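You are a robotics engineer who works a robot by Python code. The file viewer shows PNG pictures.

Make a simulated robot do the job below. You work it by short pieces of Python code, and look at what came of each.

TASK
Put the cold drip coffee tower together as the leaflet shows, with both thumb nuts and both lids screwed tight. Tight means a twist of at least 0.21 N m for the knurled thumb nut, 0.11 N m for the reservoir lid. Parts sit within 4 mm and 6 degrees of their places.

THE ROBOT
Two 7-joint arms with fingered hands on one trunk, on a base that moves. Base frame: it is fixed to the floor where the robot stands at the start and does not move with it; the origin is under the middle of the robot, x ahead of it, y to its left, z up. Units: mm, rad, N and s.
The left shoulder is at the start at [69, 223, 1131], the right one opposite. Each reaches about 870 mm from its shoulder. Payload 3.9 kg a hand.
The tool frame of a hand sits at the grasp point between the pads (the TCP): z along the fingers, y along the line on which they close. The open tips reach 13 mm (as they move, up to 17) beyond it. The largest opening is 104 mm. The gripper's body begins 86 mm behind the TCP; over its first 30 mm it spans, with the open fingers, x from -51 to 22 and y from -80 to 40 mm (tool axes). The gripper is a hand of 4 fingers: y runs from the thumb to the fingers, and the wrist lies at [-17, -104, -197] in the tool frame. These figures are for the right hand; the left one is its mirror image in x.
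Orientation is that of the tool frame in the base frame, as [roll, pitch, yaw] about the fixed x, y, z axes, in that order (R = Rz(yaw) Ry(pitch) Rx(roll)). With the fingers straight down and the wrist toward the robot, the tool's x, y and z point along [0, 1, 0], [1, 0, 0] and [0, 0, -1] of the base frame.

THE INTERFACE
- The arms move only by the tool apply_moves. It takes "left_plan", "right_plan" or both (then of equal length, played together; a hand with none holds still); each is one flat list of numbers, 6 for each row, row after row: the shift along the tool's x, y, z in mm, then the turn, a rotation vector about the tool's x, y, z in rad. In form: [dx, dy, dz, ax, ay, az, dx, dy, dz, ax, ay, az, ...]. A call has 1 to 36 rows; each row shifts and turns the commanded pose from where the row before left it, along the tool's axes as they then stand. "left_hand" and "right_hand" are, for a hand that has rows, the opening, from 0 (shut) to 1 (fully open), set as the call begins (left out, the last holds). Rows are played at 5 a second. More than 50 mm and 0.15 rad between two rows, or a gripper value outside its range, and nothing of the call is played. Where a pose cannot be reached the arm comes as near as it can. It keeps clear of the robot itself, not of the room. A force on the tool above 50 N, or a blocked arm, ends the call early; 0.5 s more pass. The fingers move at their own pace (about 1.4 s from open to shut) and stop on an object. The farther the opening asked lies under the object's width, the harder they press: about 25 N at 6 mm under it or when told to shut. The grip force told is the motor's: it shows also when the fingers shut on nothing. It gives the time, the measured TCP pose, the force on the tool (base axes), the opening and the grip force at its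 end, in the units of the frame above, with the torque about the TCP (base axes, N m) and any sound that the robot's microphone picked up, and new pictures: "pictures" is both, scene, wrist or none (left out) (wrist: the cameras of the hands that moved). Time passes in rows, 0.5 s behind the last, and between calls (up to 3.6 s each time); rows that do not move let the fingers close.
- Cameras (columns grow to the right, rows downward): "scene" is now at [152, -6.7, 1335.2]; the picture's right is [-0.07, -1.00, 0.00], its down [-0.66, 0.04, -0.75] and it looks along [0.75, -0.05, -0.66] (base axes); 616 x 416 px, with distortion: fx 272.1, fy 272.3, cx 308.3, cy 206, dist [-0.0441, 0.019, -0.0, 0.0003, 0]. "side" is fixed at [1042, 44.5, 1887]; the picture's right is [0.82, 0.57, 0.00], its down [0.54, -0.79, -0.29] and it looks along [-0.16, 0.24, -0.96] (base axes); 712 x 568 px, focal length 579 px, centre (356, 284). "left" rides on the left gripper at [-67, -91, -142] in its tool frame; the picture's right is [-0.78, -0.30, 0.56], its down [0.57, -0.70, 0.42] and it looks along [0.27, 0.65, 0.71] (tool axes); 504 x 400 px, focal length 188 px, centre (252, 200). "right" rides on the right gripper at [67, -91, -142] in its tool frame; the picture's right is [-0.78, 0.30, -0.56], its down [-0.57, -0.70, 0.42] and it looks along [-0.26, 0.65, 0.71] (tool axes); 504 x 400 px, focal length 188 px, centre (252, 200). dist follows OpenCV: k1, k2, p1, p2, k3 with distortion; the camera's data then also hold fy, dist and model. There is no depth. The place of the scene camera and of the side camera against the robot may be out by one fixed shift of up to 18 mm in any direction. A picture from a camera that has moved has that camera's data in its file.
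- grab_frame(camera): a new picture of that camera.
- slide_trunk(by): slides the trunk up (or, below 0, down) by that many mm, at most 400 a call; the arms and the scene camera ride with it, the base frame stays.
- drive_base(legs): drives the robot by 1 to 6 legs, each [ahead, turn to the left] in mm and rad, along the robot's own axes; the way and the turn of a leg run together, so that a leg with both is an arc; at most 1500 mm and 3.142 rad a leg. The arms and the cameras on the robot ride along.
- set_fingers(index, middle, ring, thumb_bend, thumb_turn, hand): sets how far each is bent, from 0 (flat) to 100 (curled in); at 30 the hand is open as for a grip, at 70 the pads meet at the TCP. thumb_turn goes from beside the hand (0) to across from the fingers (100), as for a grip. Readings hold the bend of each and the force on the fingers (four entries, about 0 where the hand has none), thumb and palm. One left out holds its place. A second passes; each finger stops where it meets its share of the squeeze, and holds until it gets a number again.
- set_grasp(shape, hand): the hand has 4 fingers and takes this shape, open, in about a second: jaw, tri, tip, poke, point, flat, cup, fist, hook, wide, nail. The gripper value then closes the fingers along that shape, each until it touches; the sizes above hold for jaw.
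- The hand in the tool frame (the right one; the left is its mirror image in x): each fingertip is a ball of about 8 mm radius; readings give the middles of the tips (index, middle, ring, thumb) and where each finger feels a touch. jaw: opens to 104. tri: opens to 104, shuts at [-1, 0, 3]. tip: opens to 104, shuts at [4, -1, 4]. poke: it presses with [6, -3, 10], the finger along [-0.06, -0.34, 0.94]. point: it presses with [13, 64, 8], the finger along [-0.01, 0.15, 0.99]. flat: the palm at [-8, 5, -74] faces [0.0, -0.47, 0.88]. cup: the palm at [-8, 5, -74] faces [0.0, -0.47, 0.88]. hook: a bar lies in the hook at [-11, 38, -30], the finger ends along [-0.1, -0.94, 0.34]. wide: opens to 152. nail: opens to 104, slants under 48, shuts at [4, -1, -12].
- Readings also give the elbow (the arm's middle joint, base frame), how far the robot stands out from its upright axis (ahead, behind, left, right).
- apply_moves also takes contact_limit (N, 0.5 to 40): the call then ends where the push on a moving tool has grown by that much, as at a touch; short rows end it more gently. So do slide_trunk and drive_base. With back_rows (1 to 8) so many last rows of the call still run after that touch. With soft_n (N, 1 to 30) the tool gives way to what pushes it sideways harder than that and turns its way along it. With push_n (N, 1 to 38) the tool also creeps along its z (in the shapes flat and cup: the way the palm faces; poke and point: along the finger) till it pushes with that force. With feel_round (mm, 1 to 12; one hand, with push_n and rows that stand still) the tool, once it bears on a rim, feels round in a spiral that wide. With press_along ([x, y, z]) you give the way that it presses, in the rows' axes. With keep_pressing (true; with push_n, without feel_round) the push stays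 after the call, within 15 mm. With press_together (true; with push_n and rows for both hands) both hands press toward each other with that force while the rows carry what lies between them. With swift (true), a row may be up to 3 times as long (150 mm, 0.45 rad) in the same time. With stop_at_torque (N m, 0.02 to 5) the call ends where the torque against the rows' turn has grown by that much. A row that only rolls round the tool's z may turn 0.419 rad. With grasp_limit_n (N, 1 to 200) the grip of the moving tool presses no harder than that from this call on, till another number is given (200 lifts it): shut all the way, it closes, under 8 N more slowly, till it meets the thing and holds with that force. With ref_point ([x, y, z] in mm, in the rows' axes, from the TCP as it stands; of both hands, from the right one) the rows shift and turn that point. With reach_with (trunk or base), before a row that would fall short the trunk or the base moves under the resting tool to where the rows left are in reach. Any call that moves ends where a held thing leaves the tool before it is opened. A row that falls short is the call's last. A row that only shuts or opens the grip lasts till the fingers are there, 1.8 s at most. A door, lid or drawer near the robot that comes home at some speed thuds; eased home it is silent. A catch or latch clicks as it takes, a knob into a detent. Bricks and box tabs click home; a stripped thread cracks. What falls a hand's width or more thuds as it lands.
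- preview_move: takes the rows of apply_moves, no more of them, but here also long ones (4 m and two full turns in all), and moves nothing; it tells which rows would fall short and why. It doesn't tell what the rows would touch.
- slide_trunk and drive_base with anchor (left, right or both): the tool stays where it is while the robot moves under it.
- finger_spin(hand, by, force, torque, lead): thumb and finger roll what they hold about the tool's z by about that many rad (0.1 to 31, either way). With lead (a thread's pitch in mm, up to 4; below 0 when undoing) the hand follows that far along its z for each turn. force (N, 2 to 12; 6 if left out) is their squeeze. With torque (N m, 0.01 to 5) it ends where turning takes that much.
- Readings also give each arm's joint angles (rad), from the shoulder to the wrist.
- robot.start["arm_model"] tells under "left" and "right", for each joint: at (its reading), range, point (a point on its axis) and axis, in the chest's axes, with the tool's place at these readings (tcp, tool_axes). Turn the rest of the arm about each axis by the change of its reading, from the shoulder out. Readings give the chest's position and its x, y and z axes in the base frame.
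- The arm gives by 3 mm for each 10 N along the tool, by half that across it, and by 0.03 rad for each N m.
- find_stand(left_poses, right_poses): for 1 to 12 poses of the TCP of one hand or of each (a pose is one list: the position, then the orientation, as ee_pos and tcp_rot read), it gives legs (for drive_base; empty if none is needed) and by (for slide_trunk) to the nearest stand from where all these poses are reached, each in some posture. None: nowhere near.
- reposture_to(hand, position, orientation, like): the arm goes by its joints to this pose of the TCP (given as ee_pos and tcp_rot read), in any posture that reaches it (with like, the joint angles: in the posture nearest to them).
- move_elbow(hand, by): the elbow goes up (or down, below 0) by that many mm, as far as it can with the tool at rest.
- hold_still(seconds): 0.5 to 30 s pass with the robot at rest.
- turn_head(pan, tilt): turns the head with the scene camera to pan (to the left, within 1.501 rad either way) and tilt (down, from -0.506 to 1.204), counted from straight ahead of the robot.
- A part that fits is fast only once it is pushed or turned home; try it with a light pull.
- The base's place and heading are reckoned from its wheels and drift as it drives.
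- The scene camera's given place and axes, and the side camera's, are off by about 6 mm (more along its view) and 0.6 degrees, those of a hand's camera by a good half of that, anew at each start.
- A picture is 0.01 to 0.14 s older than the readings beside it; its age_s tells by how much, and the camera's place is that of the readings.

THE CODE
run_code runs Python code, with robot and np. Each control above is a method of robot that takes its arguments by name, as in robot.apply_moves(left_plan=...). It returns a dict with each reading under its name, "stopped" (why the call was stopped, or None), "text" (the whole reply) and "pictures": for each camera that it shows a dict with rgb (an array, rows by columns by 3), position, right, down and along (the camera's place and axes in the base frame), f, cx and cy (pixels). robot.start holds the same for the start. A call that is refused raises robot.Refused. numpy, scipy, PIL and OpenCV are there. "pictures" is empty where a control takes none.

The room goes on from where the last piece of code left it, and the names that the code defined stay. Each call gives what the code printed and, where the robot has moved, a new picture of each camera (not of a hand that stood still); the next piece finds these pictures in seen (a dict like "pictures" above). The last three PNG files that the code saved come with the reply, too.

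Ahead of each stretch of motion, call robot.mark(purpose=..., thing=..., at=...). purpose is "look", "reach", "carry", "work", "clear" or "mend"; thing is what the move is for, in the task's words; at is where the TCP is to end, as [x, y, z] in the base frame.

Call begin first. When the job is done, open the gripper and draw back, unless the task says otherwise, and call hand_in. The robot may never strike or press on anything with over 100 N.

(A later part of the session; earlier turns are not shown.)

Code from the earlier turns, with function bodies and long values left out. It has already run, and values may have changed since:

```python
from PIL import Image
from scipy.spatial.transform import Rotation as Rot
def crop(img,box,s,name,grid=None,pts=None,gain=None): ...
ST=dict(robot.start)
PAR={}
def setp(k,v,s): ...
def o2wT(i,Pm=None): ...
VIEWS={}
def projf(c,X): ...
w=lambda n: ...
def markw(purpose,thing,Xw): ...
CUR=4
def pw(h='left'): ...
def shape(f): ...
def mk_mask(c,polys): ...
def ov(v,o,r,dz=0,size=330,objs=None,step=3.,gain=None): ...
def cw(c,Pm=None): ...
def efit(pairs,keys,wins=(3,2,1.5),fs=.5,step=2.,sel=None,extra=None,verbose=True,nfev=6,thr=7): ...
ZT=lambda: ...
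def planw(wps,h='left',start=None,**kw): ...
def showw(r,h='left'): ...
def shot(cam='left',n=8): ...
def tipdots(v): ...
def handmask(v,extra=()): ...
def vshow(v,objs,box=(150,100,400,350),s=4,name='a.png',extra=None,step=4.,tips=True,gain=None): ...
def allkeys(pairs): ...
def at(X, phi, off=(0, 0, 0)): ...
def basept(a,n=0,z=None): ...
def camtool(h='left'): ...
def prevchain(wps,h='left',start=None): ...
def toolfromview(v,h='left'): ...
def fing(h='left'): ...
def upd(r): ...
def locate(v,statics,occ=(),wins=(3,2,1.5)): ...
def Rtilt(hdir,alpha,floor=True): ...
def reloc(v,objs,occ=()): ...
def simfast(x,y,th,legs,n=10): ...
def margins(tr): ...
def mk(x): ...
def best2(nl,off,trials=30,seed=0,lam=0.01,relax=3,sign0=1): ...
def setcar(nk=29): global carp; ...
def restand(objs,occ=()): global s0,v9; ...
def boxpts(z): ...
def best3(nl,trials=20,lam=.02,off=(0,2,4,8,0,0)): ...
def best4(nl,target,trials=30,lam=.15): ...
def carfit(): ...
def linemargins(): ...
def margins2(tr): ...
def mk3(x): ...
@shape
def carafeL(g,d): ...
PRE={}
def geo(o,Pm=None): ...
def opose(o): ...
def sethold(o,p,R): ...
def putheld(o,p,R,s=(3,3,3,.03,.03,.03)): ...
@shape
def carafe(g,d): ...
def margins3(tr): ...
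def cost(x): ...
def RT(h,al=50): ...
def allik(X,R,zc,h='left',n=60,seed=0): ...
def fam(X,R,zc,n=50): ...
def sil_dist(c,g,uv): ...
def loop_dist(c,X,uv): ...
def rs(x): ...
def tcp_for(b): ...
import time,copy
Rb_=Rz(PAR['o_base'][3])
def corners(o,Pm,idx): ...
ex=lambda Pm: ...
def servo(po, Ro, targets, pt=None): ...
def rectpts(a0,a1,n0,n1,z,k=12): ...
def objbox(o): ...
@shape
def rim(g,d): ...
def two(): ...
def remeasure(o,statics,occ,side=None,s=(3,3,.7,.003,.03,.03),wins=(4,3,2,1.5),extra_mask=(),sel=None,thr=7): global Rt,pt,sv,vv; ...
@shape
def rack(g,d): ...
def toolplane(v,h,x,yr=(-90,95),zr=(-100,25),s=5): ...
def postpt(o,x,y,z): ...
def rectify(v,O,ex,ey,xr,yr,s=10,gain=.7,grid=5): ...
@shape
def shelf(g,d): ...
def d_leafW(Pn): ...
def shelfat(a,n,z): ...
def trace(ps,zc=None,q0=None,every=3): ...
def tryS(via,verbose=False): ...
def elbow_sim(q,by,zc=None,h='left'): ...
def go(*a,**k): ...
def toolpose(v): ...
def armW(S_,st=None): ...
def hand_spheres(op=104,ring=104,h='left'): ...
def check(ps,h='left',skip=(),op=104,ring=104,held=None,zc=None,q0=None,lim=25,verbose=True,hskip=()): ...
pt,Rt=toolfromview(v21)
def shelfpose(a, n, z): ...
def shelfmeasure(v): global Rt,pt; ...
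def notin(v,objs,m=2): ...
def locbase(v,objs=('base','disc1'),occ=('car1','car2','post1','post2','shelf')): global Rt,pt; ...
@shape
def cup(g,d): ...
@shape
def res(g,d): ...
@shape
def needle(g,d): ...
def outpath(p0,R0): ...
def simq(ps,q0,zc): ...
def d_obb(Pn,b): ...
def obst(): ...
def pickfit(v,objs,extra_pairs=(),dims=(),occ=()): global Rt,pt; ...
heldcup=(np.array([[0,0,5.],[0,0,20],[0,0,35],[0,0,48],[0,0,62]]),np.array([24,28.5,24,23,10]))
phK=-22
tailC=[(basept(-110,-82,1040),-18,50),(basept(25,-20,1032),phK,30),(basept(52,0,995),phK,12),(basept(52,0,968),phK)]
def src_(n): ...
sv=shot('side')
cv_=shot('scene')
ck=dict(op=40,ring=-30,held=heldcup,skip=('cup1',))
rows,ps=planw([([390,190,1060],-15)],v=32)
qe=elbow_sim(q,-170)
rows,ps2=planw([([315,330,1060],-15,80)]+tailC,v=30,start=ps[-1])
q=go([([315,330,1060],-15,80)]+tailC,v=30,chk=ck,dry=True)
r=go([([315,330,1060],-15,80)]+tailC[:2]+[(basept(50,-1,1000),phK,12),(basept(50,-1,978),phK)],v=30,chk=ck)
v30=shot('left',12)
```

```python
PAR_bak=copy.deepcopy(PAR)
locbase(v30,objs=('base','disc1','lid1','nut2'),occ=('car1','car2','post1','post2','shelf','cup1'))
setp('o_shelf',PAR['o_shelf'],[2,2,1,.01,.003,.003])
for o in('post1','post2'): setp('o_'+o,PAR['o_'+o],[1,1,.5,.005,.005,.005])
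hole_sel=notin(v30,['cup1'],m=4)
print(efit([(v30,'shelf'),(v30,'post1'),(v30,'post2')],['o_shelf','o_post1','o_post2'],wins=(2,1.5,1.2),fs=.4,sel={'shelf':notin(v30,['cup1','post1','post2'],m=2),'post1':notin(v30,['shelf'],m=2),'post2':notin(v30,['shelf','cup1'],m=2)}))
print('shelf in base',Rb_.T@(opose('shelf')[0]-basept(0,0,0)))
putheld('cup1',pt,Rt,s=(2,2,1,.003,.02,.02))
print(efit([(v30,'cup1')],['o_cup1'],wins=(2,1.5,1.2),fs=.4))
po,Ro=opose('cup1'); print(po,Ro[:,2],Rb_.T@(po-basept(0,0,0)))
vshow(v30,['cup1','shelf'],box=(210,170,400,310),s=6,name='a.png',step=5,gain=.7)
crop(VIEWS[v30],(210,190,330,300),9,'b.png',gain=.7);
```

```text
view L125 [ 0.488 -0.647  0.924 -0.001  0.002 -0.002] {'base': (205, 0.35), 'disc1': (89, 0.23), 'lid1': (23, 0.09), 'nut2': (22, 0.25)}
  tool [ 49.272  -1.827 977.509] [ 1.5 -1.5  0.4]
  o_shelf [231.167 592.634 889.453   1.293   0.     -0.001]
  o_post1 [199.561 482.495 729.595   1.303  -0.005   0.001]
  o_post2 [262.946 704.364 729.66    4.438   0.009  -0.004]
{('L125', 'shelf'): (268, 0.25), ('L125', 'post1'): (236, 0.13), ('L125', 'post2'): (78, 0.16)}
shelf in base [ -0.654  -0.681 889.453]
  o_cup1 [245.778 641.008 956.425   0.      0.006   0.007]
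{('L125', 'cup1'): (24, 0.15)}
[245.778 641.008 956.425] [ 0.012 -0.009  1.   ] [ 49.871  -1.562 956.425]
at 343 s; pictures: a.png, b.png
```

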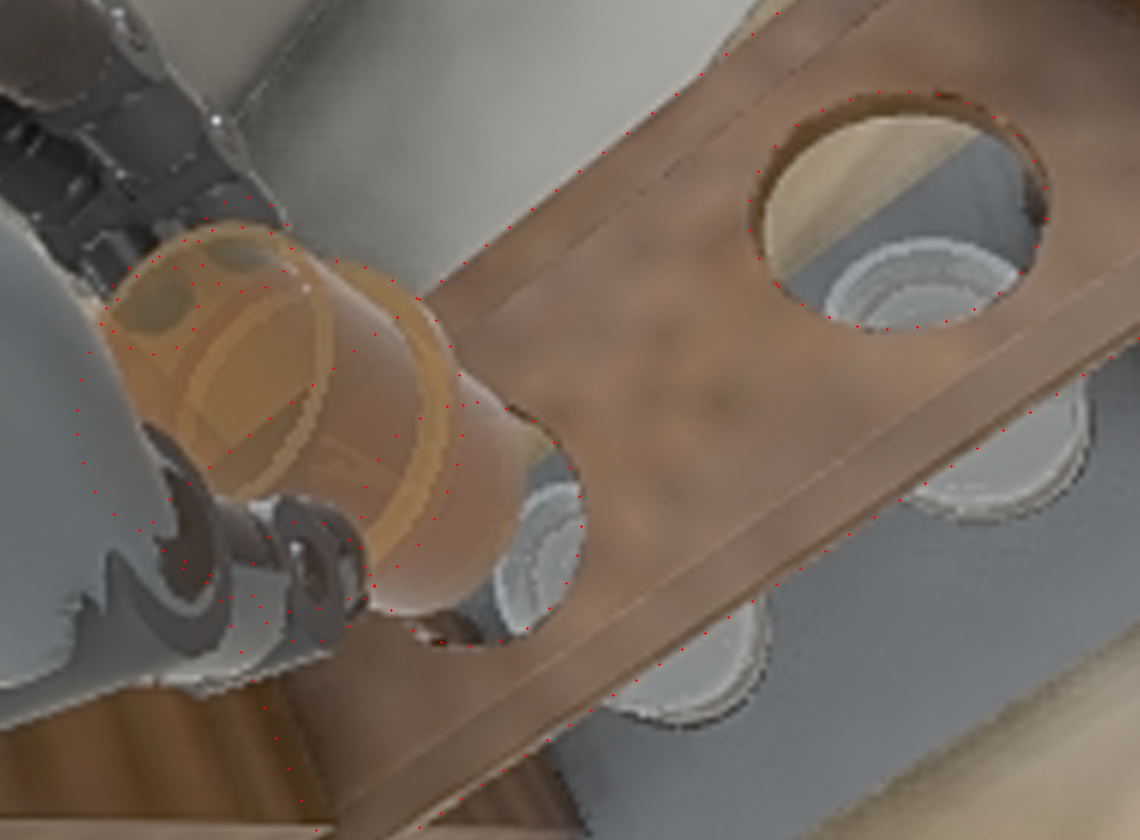

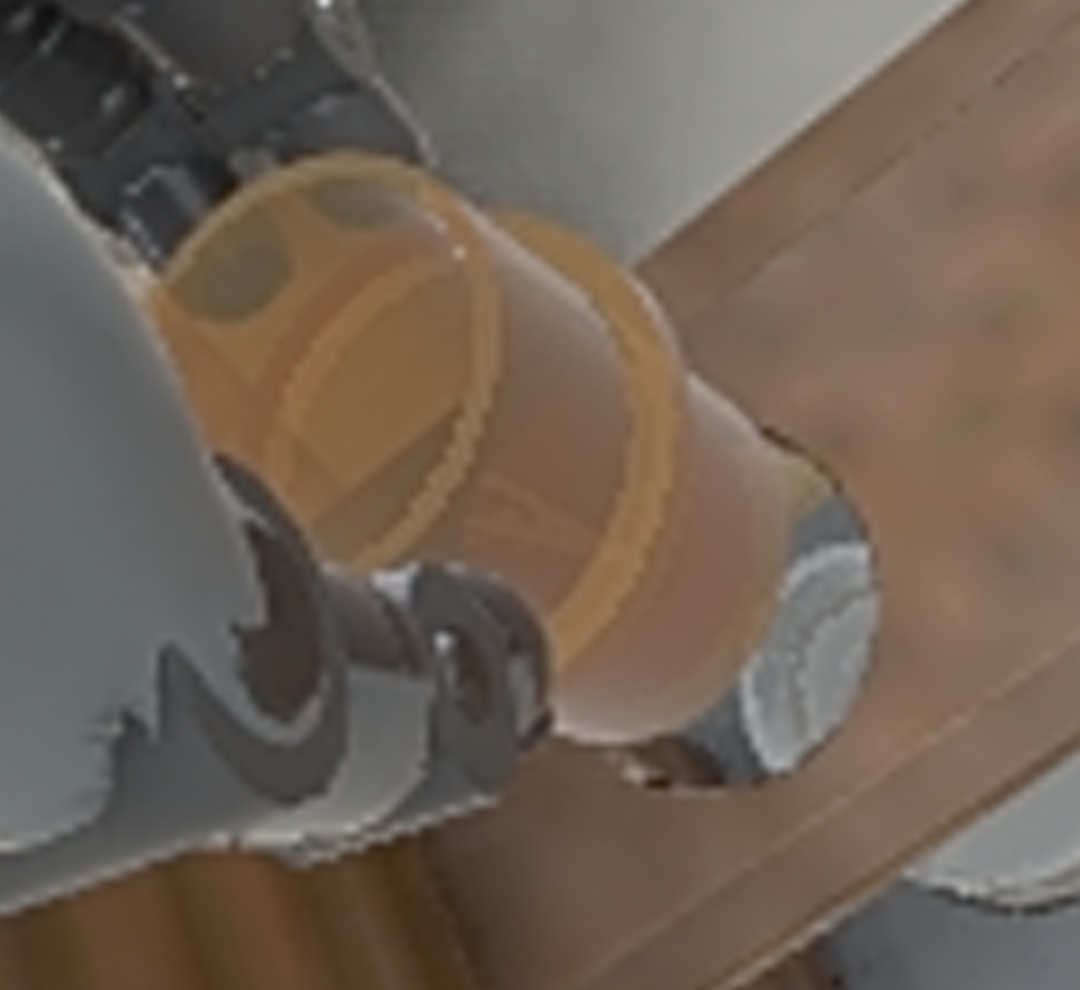

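```python
@shape
def cup(g,d):
    r,H,rf,tf,Hl=d; t=g.circ(r,H); g.part(t,g.circ(r,tf)); g.part(g.circ(rf,tf),g.circ(rf,0)); g.part(g.circ(r,0),g.circ(r,-Hl))
setp('d_cup',np.r_[PAR['d_cup'][:4],34.],[.1,.2,.1,.2,6])
putheld('cup1',pt,Rt,s=(1.5,1.5,1,.003,.01,.01))
mk_mask(VIEWS[v30],[[(0,180),(30,200),(130,156),(180,142),(200,147),(222,208),(228,230),(240,251),(262,250),(274,262),(272,280),(228,296),(198,294),(160,256),(74,334),(46,400),(0,400)]])
print(efit([(v30,'cup1')],['o_cup1','d_cup'],wins=(3,2,1.5,1.2),fs=.4,thr=4))
po,Ro=opose('cup1'); print(po,Ro[:,2],Rb_.T@(po-basept(0,0,0)))
vshow(v30,['cup1'],box=(210,190,330,300),s=9,name='a.png',step=3,gain=.7,tips=False);
```

```text
o_cup1 [245.477 640.854 957.921   0.      0.01    0.008]
  d_cup [23.8  30.17 28.91  3.64 39.31]
{('L125', 'cup1'): (62, 0.15)}
[245.477 640.854 957.921] [ 0.013 -0.012  1.   ] [ 49.641  -1.314 957.921]
at 343 s; pictures: a.png
```

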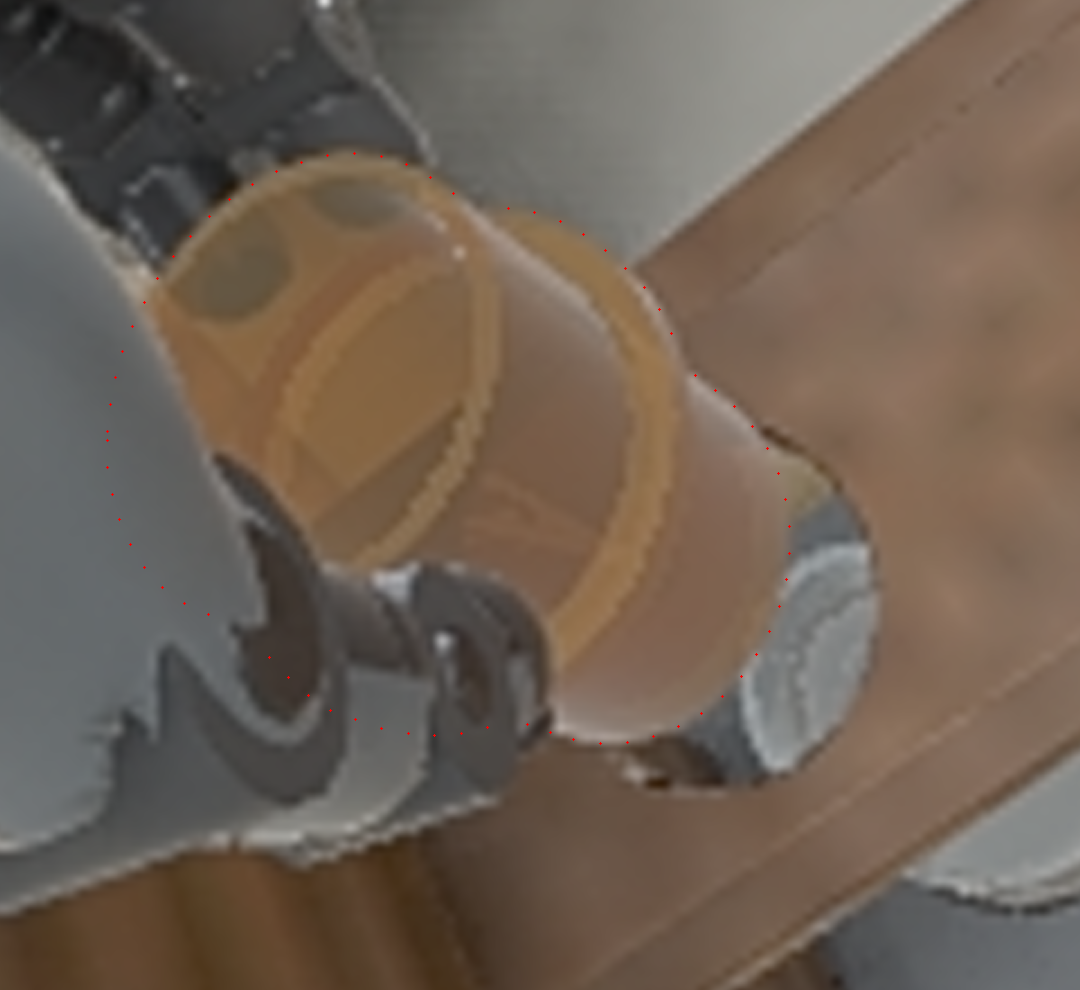

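```python
def holept(s,z=0,o='shelf',a=52.):
    ps_,Rs_=opose(o); return ps_+Rs_@np.array([s*a,0,z])
sethold('cup1',pt,Rt)
hp_=holept(1); print(hp_)
dR=Rot.from_rotvec(np.cross(Ro[:,2],[0,0,1.])*0.6).as_matrix(); Rtg=dR@Ro
wps=servo(po,Ro,[(hp_+[0,0,52],Rtg,4),(hp_+[0,0,-1.5],Rtg)],pt); print(wps[0][0],wps[1][0])
r=go(wps,v=5,chk=dict(op=42,ring=-30,skip=('cup1',)),contact_limit=3); fing()
```

```text
[245.429 642.64  889.494]
[244.145 643.8   960.678] [244.145 643.8   907.178]
rows 16 ikfail [] q [-0.33  0.95  0.12  1.12  1.85 -0.9  -1.42] min|q6| 0.87 elbow [ -33.  471. 1297.] near {('hand', 'post2'): (9, 15), ('hand', 'post2_stud'): (8, 15), ('hand', 'shelf'): (7, 15)}
t 344.9 l p [245.1 644.5 948.7] phi -21.8 tilt [ 0.3 -0.4] F [-0.2  0.3 -0.7] T [0.01 0.02 0.01] w 40.2 gf 9.1 elb [ -59.  478. 1323.] q [-0.46  1.02  0.19  1.29  1.86 -0.89 -1.31] zc 1458.1
   > stopped in row 8 (left hand): the force on the tool changed by as much as was asked; the commanded pose now lies on the row's line, as far along as the tool got
  tips [[-9.1, 28.6, 4.7], [11.2, 28.5, 4.0], [29.5, -3.8, -64.7], [-0.2, -28.8, 2.7]] touch [[-8.1, 23.4, 4.1], [9.3, 22.9, 4.0], None, [0.6, -23.7, 3.4]] ff [4.5, 3.5, 0.0, 0.1, 7.7, 0.1] bend [54.0, 54.0, 100.0, 53.0, 100.0]
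at 345 s; pictures: scene, left, side
```

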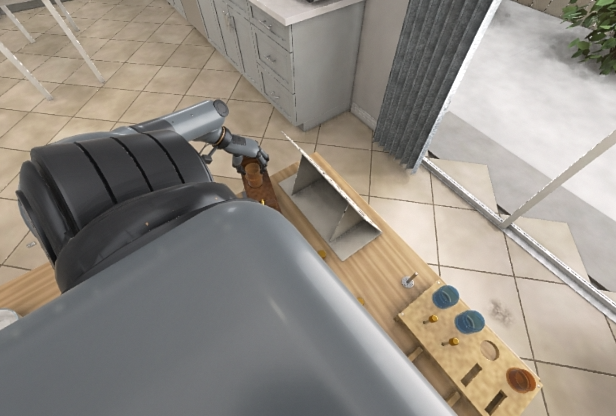

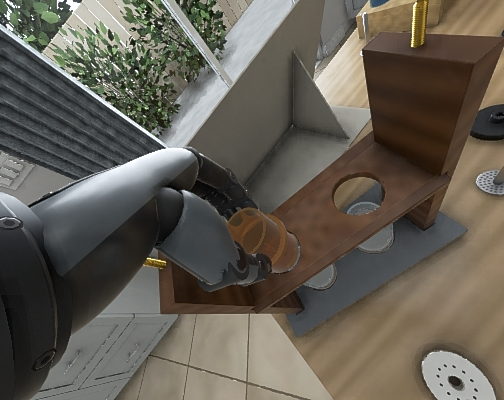

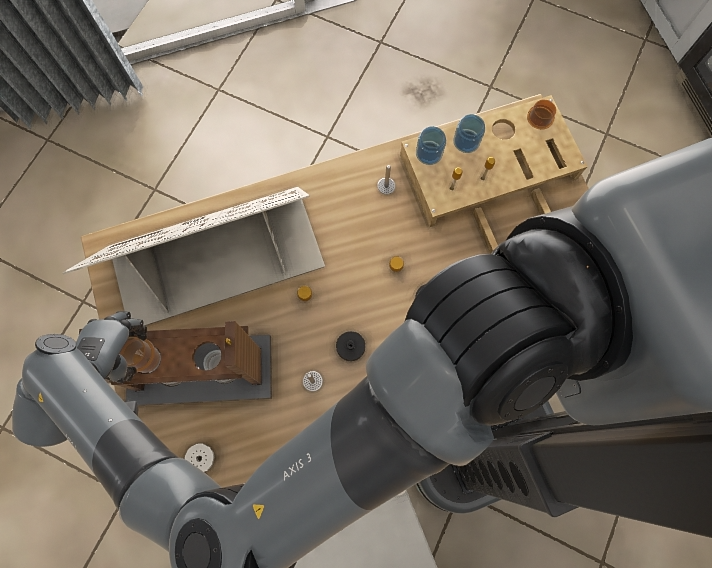

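```python
CUPMASK=[[(0,180),(30,200),(130,156),(180,142),(200,147),(222,208),(228,230),(240,251),(262,250),(274,262),(272,280),(228,296),(198,294),(160,256),(74,334),(46,400),(0,400)]]
def cupmeasure(o,statics=('base','disc1','lid1'),plate='shelf',s=1,show=True):
    global vv,pt,Rt,po,Ro
    vv=shot('left',12); handmask(vv); putheld(o,*pw())
    locbase(vv,objs=statics,occ=('car1','car2','post1','post2','shelf',o))
    setp('o_'+plate,PAR['o_'+plate],[1,1,.5,.005,.003,.003][:len(PAR['o_'+plate])])
    print(efit([(vv,plate)],['o_'+plate],wins=(2,1.5,1.2),fs=.4,sel={plate:notin(vv,[o,'post1','post2'],m=2)}))
    putheld(o,pt,Rt,s=(1.,1.,1,.003,.01,.01)); mk_mask(VIEWS[vv],CUPMASK)
    print(efit([(vv,o)],['o_'+o],wins=(2,1.5,1.2),fs=.4,thr=4))
    po,Ro=opose(o); b=po-Ro[:,2]*PAR['d_cup'][4]; h_=holept(s,o=plate); print('cup',po.round(1),Ro[:,2].round(3),'bottom-hole',(b-h_).round(2),'flange-hole',(po-h_).round(2))
cupmeasure('cup1')
vshow(vv,['cup1','shelf'],box=(210,190,330,300),s=9,name='a.png',step=3,gain=.7,tips=False); crop(VIEWS[vv],(210,190,330,300),9,'b.png',gain=.7);
```

```text
view L127 [ 2.776 -0.837 -0.364  0.001  0.004 -0.001] {'base': (220, 0.38), 'disc1': (90, 0.2), 'lid1': (17, 0.11)}
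  tool [ 52.633  -1.471 949.461] [ 1.3 -0.8  0.8]
  o_shelf [231.743 593.609 889.257   1.294  -0.     -0.003]
{('L127', 'shelf'): (267, 0.23)}
  o_cup1 [245.889 643.926 930.13    0.     -0.005   0.002]
{('L127', 'cup1'): (64, 0.1)}
cup [245.9 643.9 930.1] [ 0.009 -0.003  1.   ] bottom-hole [-0.42  0.41  1.54] flange-hole [-0.07  0.3  40.85]
at 345 s; pictures: a.png, b.png
```

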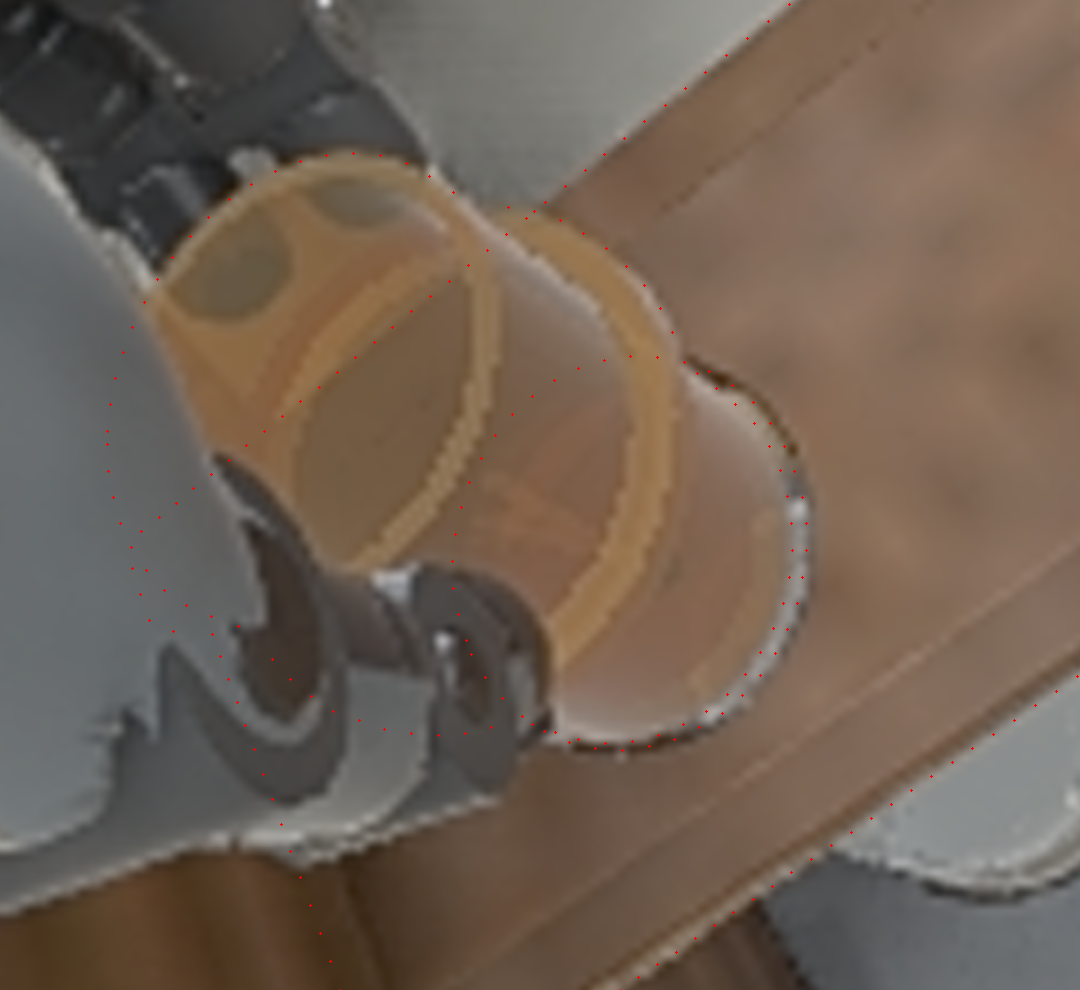

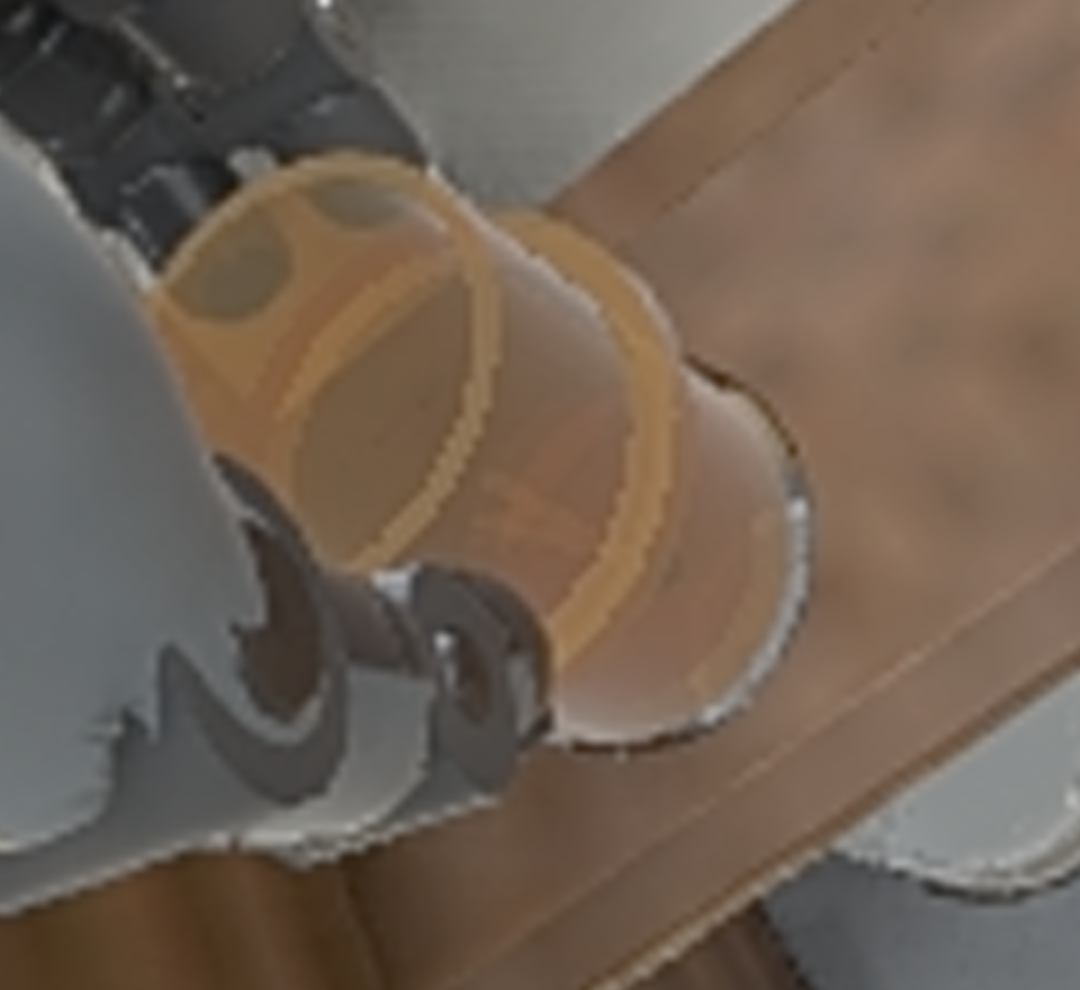

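```python
p,R=pw(); d=np.array([-1.3,-0.7,0])
r=go([(p+d+[0,0,0.8],R,0.1),(p+d+[0,0,-42],R)],v=4,contact_limit=3); fing()
```

```text
t 347.9 l p [244.8 643.5 912.3] phi -21.8 tilt [ 0.3 -0.4] F [-0.3 -0.3  1.6] T [-0.   -0.01  0.01] w 39.8 gf 9.2 elb [ -39.  470. 1298.] q [-0.35  0.95  0.14  1.14  1.83 -0.9  -1.4 ] zc 1458.1
   > stopped in row 13 (left hand): the force on the tool changed by as much as was asked; the commanded pose now lies on the row's line, as far along as the tool got
  tips [[-9.1, 28.6, 4.7], [11.2, 28.5, 4.0], [29.5, -3.8, -64.7], [-0.2, -28.8, 2.7]] touch [[-8.5, 22.7, 4.0], [10.1, 22.4, 4.2], None, [0.9, -23.4, 3.5]] ff [4.0, 3.9, 0.0, 0.1, 7.7, 0.1] bend [54.0, 54.0, 100.0, 55.0, 100.0]
at 348 s; pictures: scene, left, side
```

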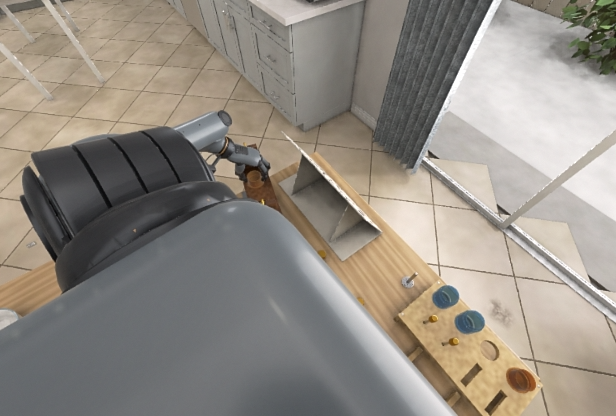

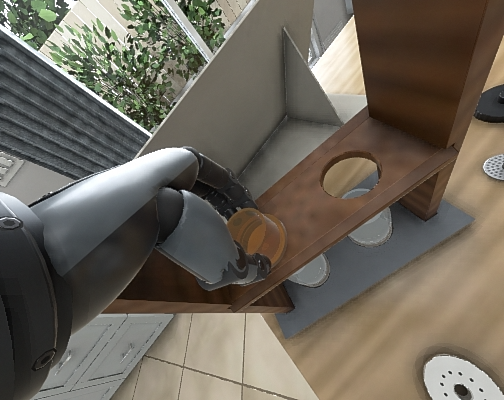

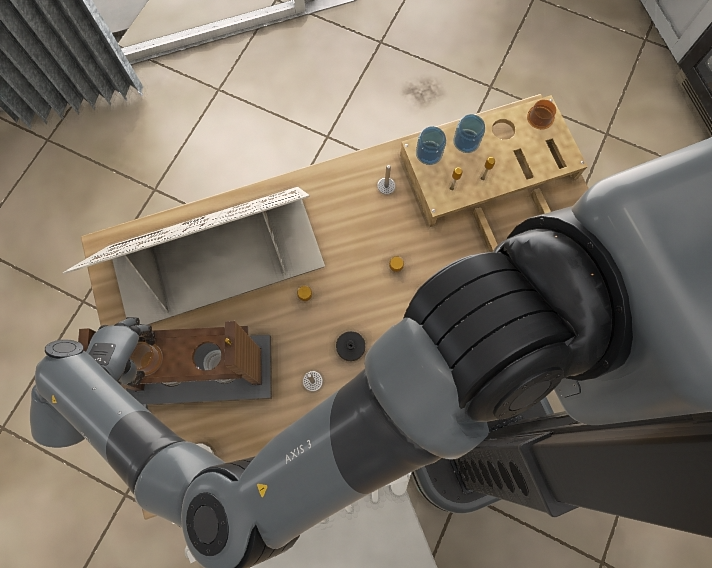

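```python
cupmeasure('cup1')
sv=shot('side')
vshow(vv,['cup1','shelf'],box=(210,190,330,300),s=9,name='a.png',step=3,gain=.7,tips=False); crop(VIEWS[vv],(210,190,330,300),9,'b.png',gain=.7); crop(VIEWS[sv],(60,300,200,400),7,'c.png',gain=.7);
print(ST['left_touch'],[k for k in ST if k.startswith('left')])
```

```text
view L128 [ 2.33   0.345  0.651  0.     0.004 -0.   ] {'base': (237, 0.37), 'disc1': (77, 0.34), 'lid1': (12, 0.14)}
  tool [ 51.887  -0.079 911.832] [ 0.1 -0.1 -0.5]
  o_shelf [231.557 594.043 889.231   1.294  -0.002  -0.003]
{('L128', 'shelf'): (296, 0.23)}
  o_cup1 [244.429 644.025 892.535   0.     -0.001  -0.001]
{('L128', 'cup1'): (44, 0.17)}
cup [244.4 644.  892.5] [ 0.006 -0.006  1.   ] bottom-hole [ -1.56   0.18 -35.96] flange-hole [-1.33 -0.04  3.34]
[[-8.5, 22.7, 4.0], [10.1, 22.4, 4.2], None, [0.9, -23.4, 3.5]] ['left_ee_pos', 'left_tcp_rot', 'left_contact_force', 'left_ft_torque', 'left_grip_width', 'left_gripper_force', 'left_shape', 'left_bend', 'left_finger forces', 'left_fingertips', 'left_joint angles', 'left_elbow', "left joints allow a turn about the tool's z of", 'left_mean force', 'left fingertips at the last pose, as now bent (base frame)', 'left hand out of reach, approached as far as the arm can', 'left_touch']
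at 348 s; pictures: a.png, b.png, c.png
```

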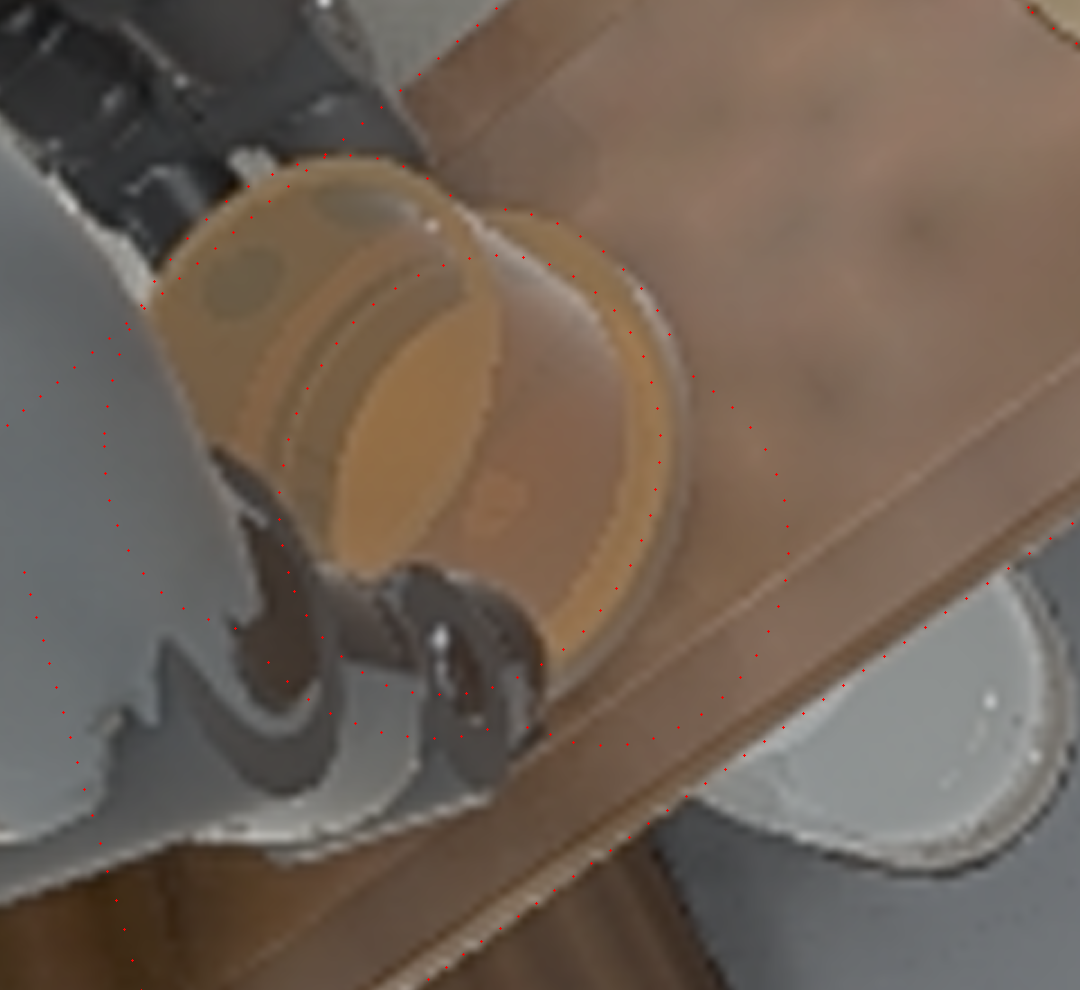

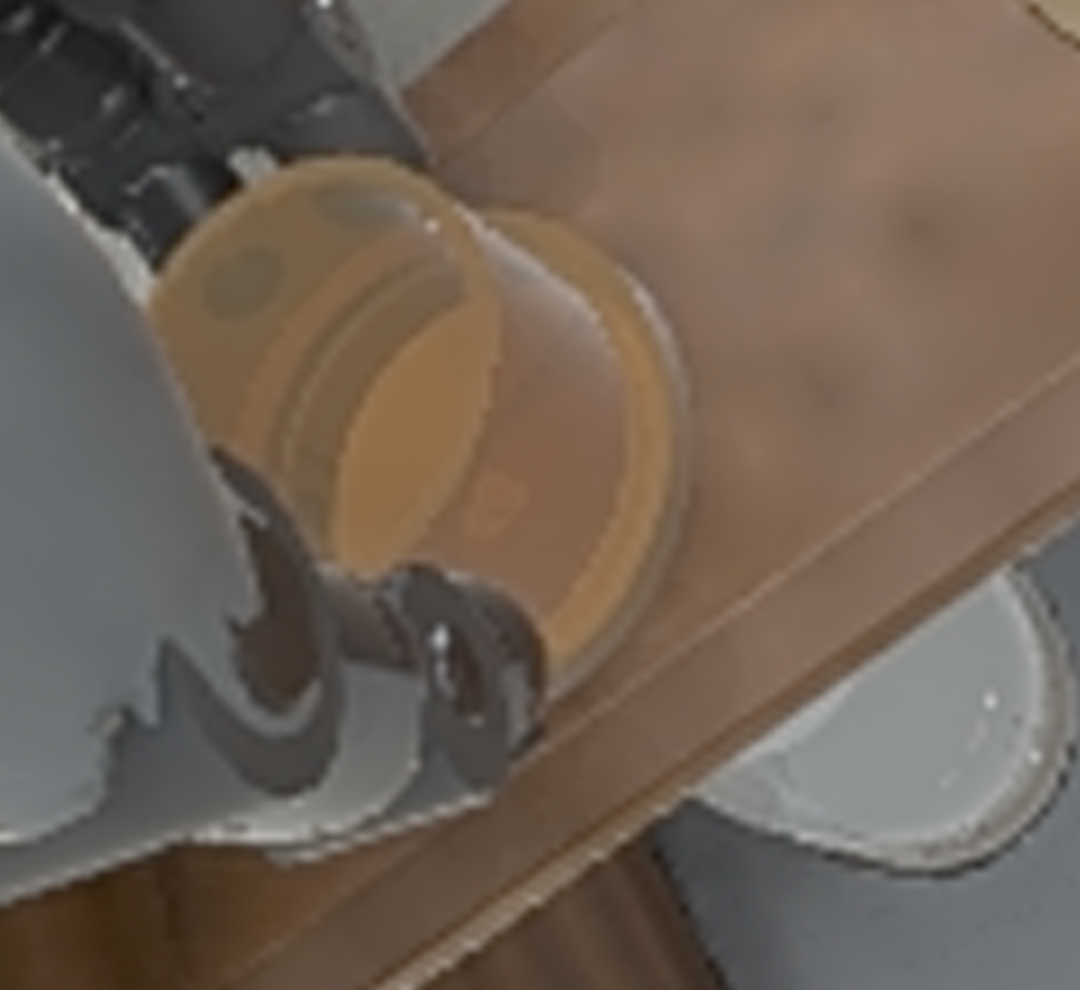

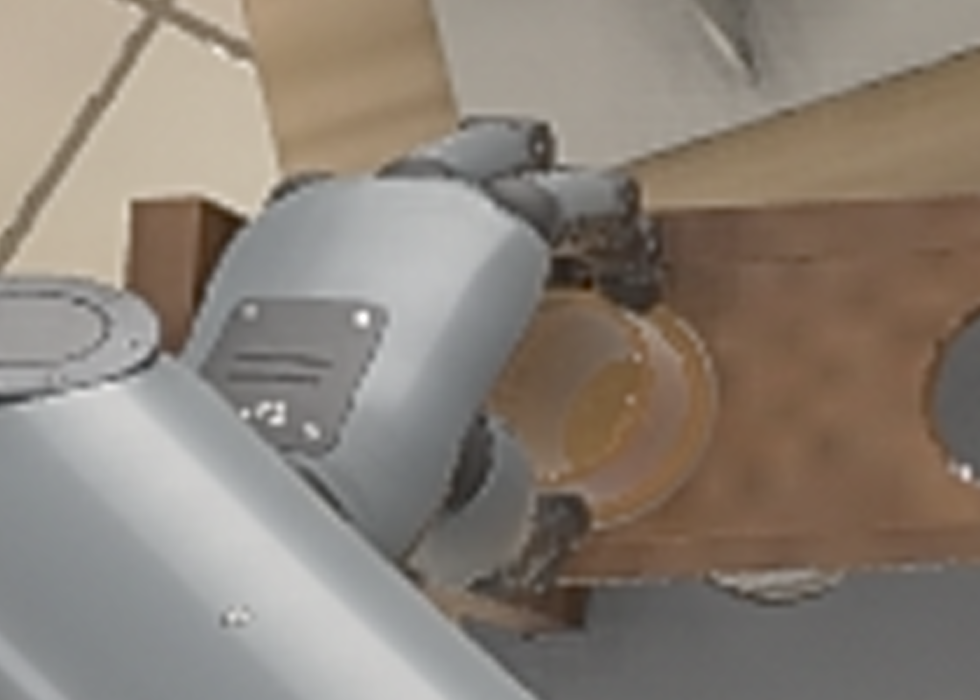

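```python
h_=holept(1); PRE.pop('cup1'); setp('o_cup1',h_,[1,1,.5]); setp('d_cup',np.r_[PAR['d_cup'][:4],37.],[.1,.2,.1,.2,1])
p,R=pw()
c2=PAR['o_cup2'].copy()
for ph in(-35,-42,-50):
  for zc1 in (1240,1220,1200):
    dz=ST['chest position'][2]-zc1
    gC=at([c2[0],c2[1],c2[2]+20.85],ph,(0.3,-0.8,0))
    back=[(p+[0,0,85],R,10),(basept(25,-20,1022),phK,30),(basept(-110,-82,1030),-18,50),([315,330,1050],-15,80),([420,100,1050],-22,120),(gC+[0,0,dz],ph)]
    rows,ps=planw(back,v=45); Q,bad=simq(ps,ST['left_joint angles'],None)
    print(ph,zc1,len(ps),'bad',bad,'maxstep',np.abs(np.diff(Q,axis=0)).max().round(2),'q',Q[-1].round(2),'minq6',np.abs(Q[:,5]).min().round(2))
```

```text
-35 1240 25 bad 1 maxstep 0.35 q [ 0.85 -0.37 -1.04  0.68  0.18 -0.82  0.68] minq6 0.42
-35 1220 25 bad 1 maxstep 0.35 q [ 0.83 -0.37 -0.99  0.77  0.15 -0.9   0.65] minq6 0.42
-35 1200 25 bad 0 maxstep 0.35 q [ 0.82 -0.37 -0.96  0.84  0.13 -0.96  0.62] minq6 0.42
-42 1240 25 bad 1 maxstep 0.35 q [ 0.85 -0.37 -1.01  0.7   0.27 -0.79  0.49] minq6 0.42
-42 1220 25 bad 0 maxstep 0.35 q [ 0.84 -0.36 -0.98  0.79  0.24 -0.87  0.48] minq6 0.42
-42 1200 25 bad 0 maxstep 0.35 q [ 0.84 -0.34 -0.96  0.87  0.25 -0.93  0.47] minq6 0.42
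-50 1240 25 bad 0 maxstep 0.35 q [ 0.88 -0.36 -1.    0.7   0.41 -0.77  0.28] minq6 0.42
-50 1220 25 bad 0 maxstep 0.35 q [ 0.87 -0.33 -0.98  0.8   0.4  -0.84  0.29] minq6 0.42
-50 1200 25 bad 0 maxstep 0.35 q [ 0.87 -0.31 -0.97  0.88  0.39 -0.9   0.29] minq6 0.42
at 348 s; pictures: none, as the robot has not moved
```

```python
ph=-45; zc1=1215; dz=ST['chest position'][2]-zc1
gC=at([c2[0],c2[1],c2[2]+20.85],ph,(0.3,-0.8,0))
back=[(p+[0,0,70],R,15),(basept(25,-15,1015),phK,30),(basept(-110,-85,1020),-18,50),([315,330,1040],-15,80),([420,100,1045],-24,120),(gC+[0,0,dz],ph)]
q=go(back,v=44,head=2,chk=dict(op=57,ring=-30,skip=('cup1',)),dry=True)
rows,ps=planw(back,v=44); trace(ps,every=2);
```

```text
rows 25 ikfail [] q [ 0.84 -0.35 -0.96  0.81  0.28 -0.87  0.39] min|q6| 0.42 elbow [ 226.   99. 1282.] near {('hand', 'post2'): (12, 0), ('hand', 'post2_stud'): (18, 1), ('hand', 'post1'): (22, 5)}
0 [245. 643. 936.] -22 [-0.42  0.99  0.17  1.25  1.84 -0.89 -1.33] [ -52.  476. 1313.] 
2 [ 252.  613. 1010.] -22 [-0.69  1.11  0.3   1.61  1.84 -0.8  -1.08] [ -94.  486. 1368.] 
4 [ 269.  529. 1018.] -20 [-0.85  1.2   0.23  1.94  1.61 -0.53 -0.69] [-108.  490. 1402.] 
6 [ 287.  445. 1023.] -18 [-0.85  1.2   0.06  2.16  1.   -0.44 -0.07] [-110.  488. 1398.] 
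8 [ 309.  361. 1035.] -16 [-0.71  0.98 -0.09  2.31  0.59 -0.68  0.17] [-119.  456. 1333.] 
10 [ 338.  280. 1041.] -17 [-0.51  0.83 -0.31  2.34  0.34 -0.88  0.3 ] [ -88.  432. 1276.] 
12 [ 374.  201. 1043.] -20 [-0.28  0.69 -0.53  2.28  0.2  -1.03  0.36] [ -32.  405. 1229.] 
14 [ 407.  121. 1044.] -24 [-0.07  0.53 -0.7   2.15  0.11 -1.13  0.4 ] [  28.  367. 1198.] 
16 [ 435.   39. 1045.] -28 [ 0.12  0.36 -0.82  1.98  0.07 -1.18  0.43] [  84.  320. 1184.] 
18 [ 458.  -44. 1045.] -33 [ 0.29  0.18 -0.91  1.76  0.08 -1.18  0.44] [ 134.  268. 1186.] 
20 [ 480. -128. 1045.] -38 [ 0.46 -0.   -0.96  1.48  0.12 -1.12  0.44] [ 179.  209. 1206.] 
22 [ 502. -212. 1044.] -43 [ 0.68 -0.22 -0.97  1.09  0.2  -0.98  0.42] [ 215.  140. 1247.] 
24 [ 512. -252. 1044.] -45 [ 0.84 -0.35 -0.96  0.81  0.28 -0.87  0.39] [ 226.   99. 1282.]
at 348 s; pictures: scene, side
```

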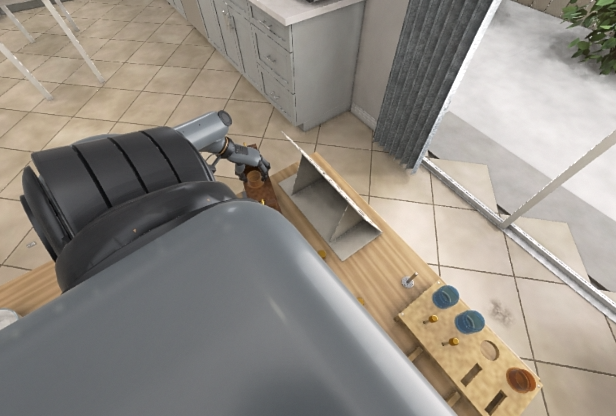

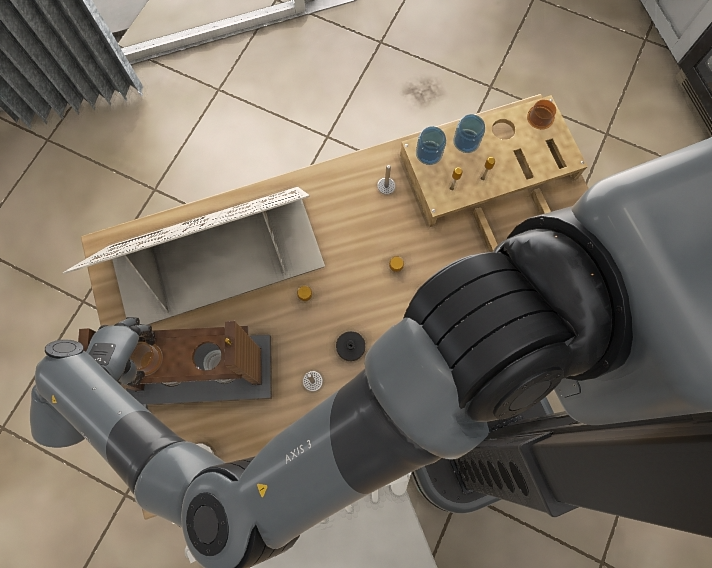

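```python
print(ST['right_elbow'],ST['right_ee_pos'],ST['chest position'],[ (k,ST[k]) for k in ST if 'stands' in k or 'trunk' in k])
out=[]
for nm,c in VIEWS.items():
    if c['cam'] in('left','right') and 'ST' in c:
        try:
            cc=w(nm); Rw,t=o2wT(c['st']); ch=Rw@np.array(c['ST']['chest position'])+t+[0,0,-300]
            d=ch-cc['position']; zz=d@cc['along']
            if zz>50:
                uv=projf(cc,ch[None])[0]
                if 0<uv[0]<504 and 0<uv[1]<400: out.append((nm,uv.round(0),round(c['ST']['chest position'][2])))
        except Exception as e: pass
print(out)
print(sorted({round(c['ST']['chest position'][2]) for c in VIEWS.values() if 'ST' in c and c['st']==CUR}))
```

```text
[1360.0, 672.3, 1190.4] [1211.9, 951.7, 1258.9] [1294.3, 331.5, 1458.1] [('trunk travel left (down, up)', [-911.0, 29.0]), ('stands out', [454.0, 244.0, 732.0, 559.0])]
[]
[1234, 1296, 1338, 1340, 1341, 1374, 1429, 1430, 1431, 1456, 1458]
at 348 s; pictures: none, as the robot has not moved
```

```python
zc1=1222; dz=ST['chest position'][2]-zc1
markw('clear','cup',p+[0,0,70])
back=[(p+[0,0,70],R,15),(basept(25,-15,1015),phK,30),(basept(-110,-85,1022),-18,50),([315,330,1045],-15,80),([420,100,1060],-24,120),(gC+[0,0,dz+42],ph)]
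rows,ps=planw(back,v=44); rows=[0.]*12+rows
print(robot.preview_move(left_plan=rows)['text'].split('\n')[0]); check(ps,op=57,ring=-30,skip=('cup1',))
k=4*6
r=upd(robot.apply_moves(left_plan=[0.]*18,left_hand=0.55)); showw(r); fing()
markw('reach','cup',gC)
r=go(back,v=44); 
r=upd(robot.slide_trunk(by=-float(ST['chest position'][2]-zc1))); showw(r)
v31=shot('left',12); s31=shot('side'); handmask(v31)
vshow(v31,['cup2','rack'],box=(180,130,430,350),s=4,name='a.png',gain=.8);
```

```text
every row is in reach
rows 25 ikfail [] q [ 0.86 -0.31 -0.95  0.94  0.31 -0.98  0.41] min|q6| 0.42 elbow [ 235.  108. 1283.] near {('hand', 'post2'): (12, 0), ('hand', 'post2_stud'): (18, 1), ('hand', 'post1'): (24, 5)}
t 349.6 l p [245.1 643.5 911.9] phi -21.8 tilt [ 0.3 -0.4] F [-0.5  0.3  0.4] T [-0.   -0.04  0.  ] w 58.0 gf 0.0 elb [ -39.  470. 1298.] q [-0.35  0.95  0.14  1.14  1.83 -0.9  -1.4 ] zc 1458.1
  tips [[-9.9, 36.5, 3.7], [11.9, 36.2, 4.0], [29.5, -7.3, -53.6], [0.6, -37.0, 2.9]] touch None ff [0.1, 0.0, 0.0, 0.1, 0.1, 0.1] bend [47.0, 48.0, 95.0, 48.0, 100.0]
t 355.1 l p [ 509.9 -251.4 1081.6] phi -45.0 tilt [ 0.1 -0.2] F [-0.  -0.7  0.5] T [-0.03 -0.02 -0.02] w 58.0 gf 0.0 elb [ 279.  140. 1317.] q [ 1.07 -0.12 -1.29  1.05  0.59 -0.89  0.69] zc 1459.2
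t 358.6 l p [ 510.3 -251.2  845.4] phi -44.9 tilt [ 0.1 -0.3] F [ 0.2 -0.3 -0.4] T [-0.01 -0.03 -0.04] w 58.0 gf 0.2 elb [ 282.  139. 1079.] q [ 1.07 -0.12 -1.3   1.06  0.59 -0.89  0.7 ] zc 1221.1
at 359 s; pictures: scene, right, left, side, a.png
```

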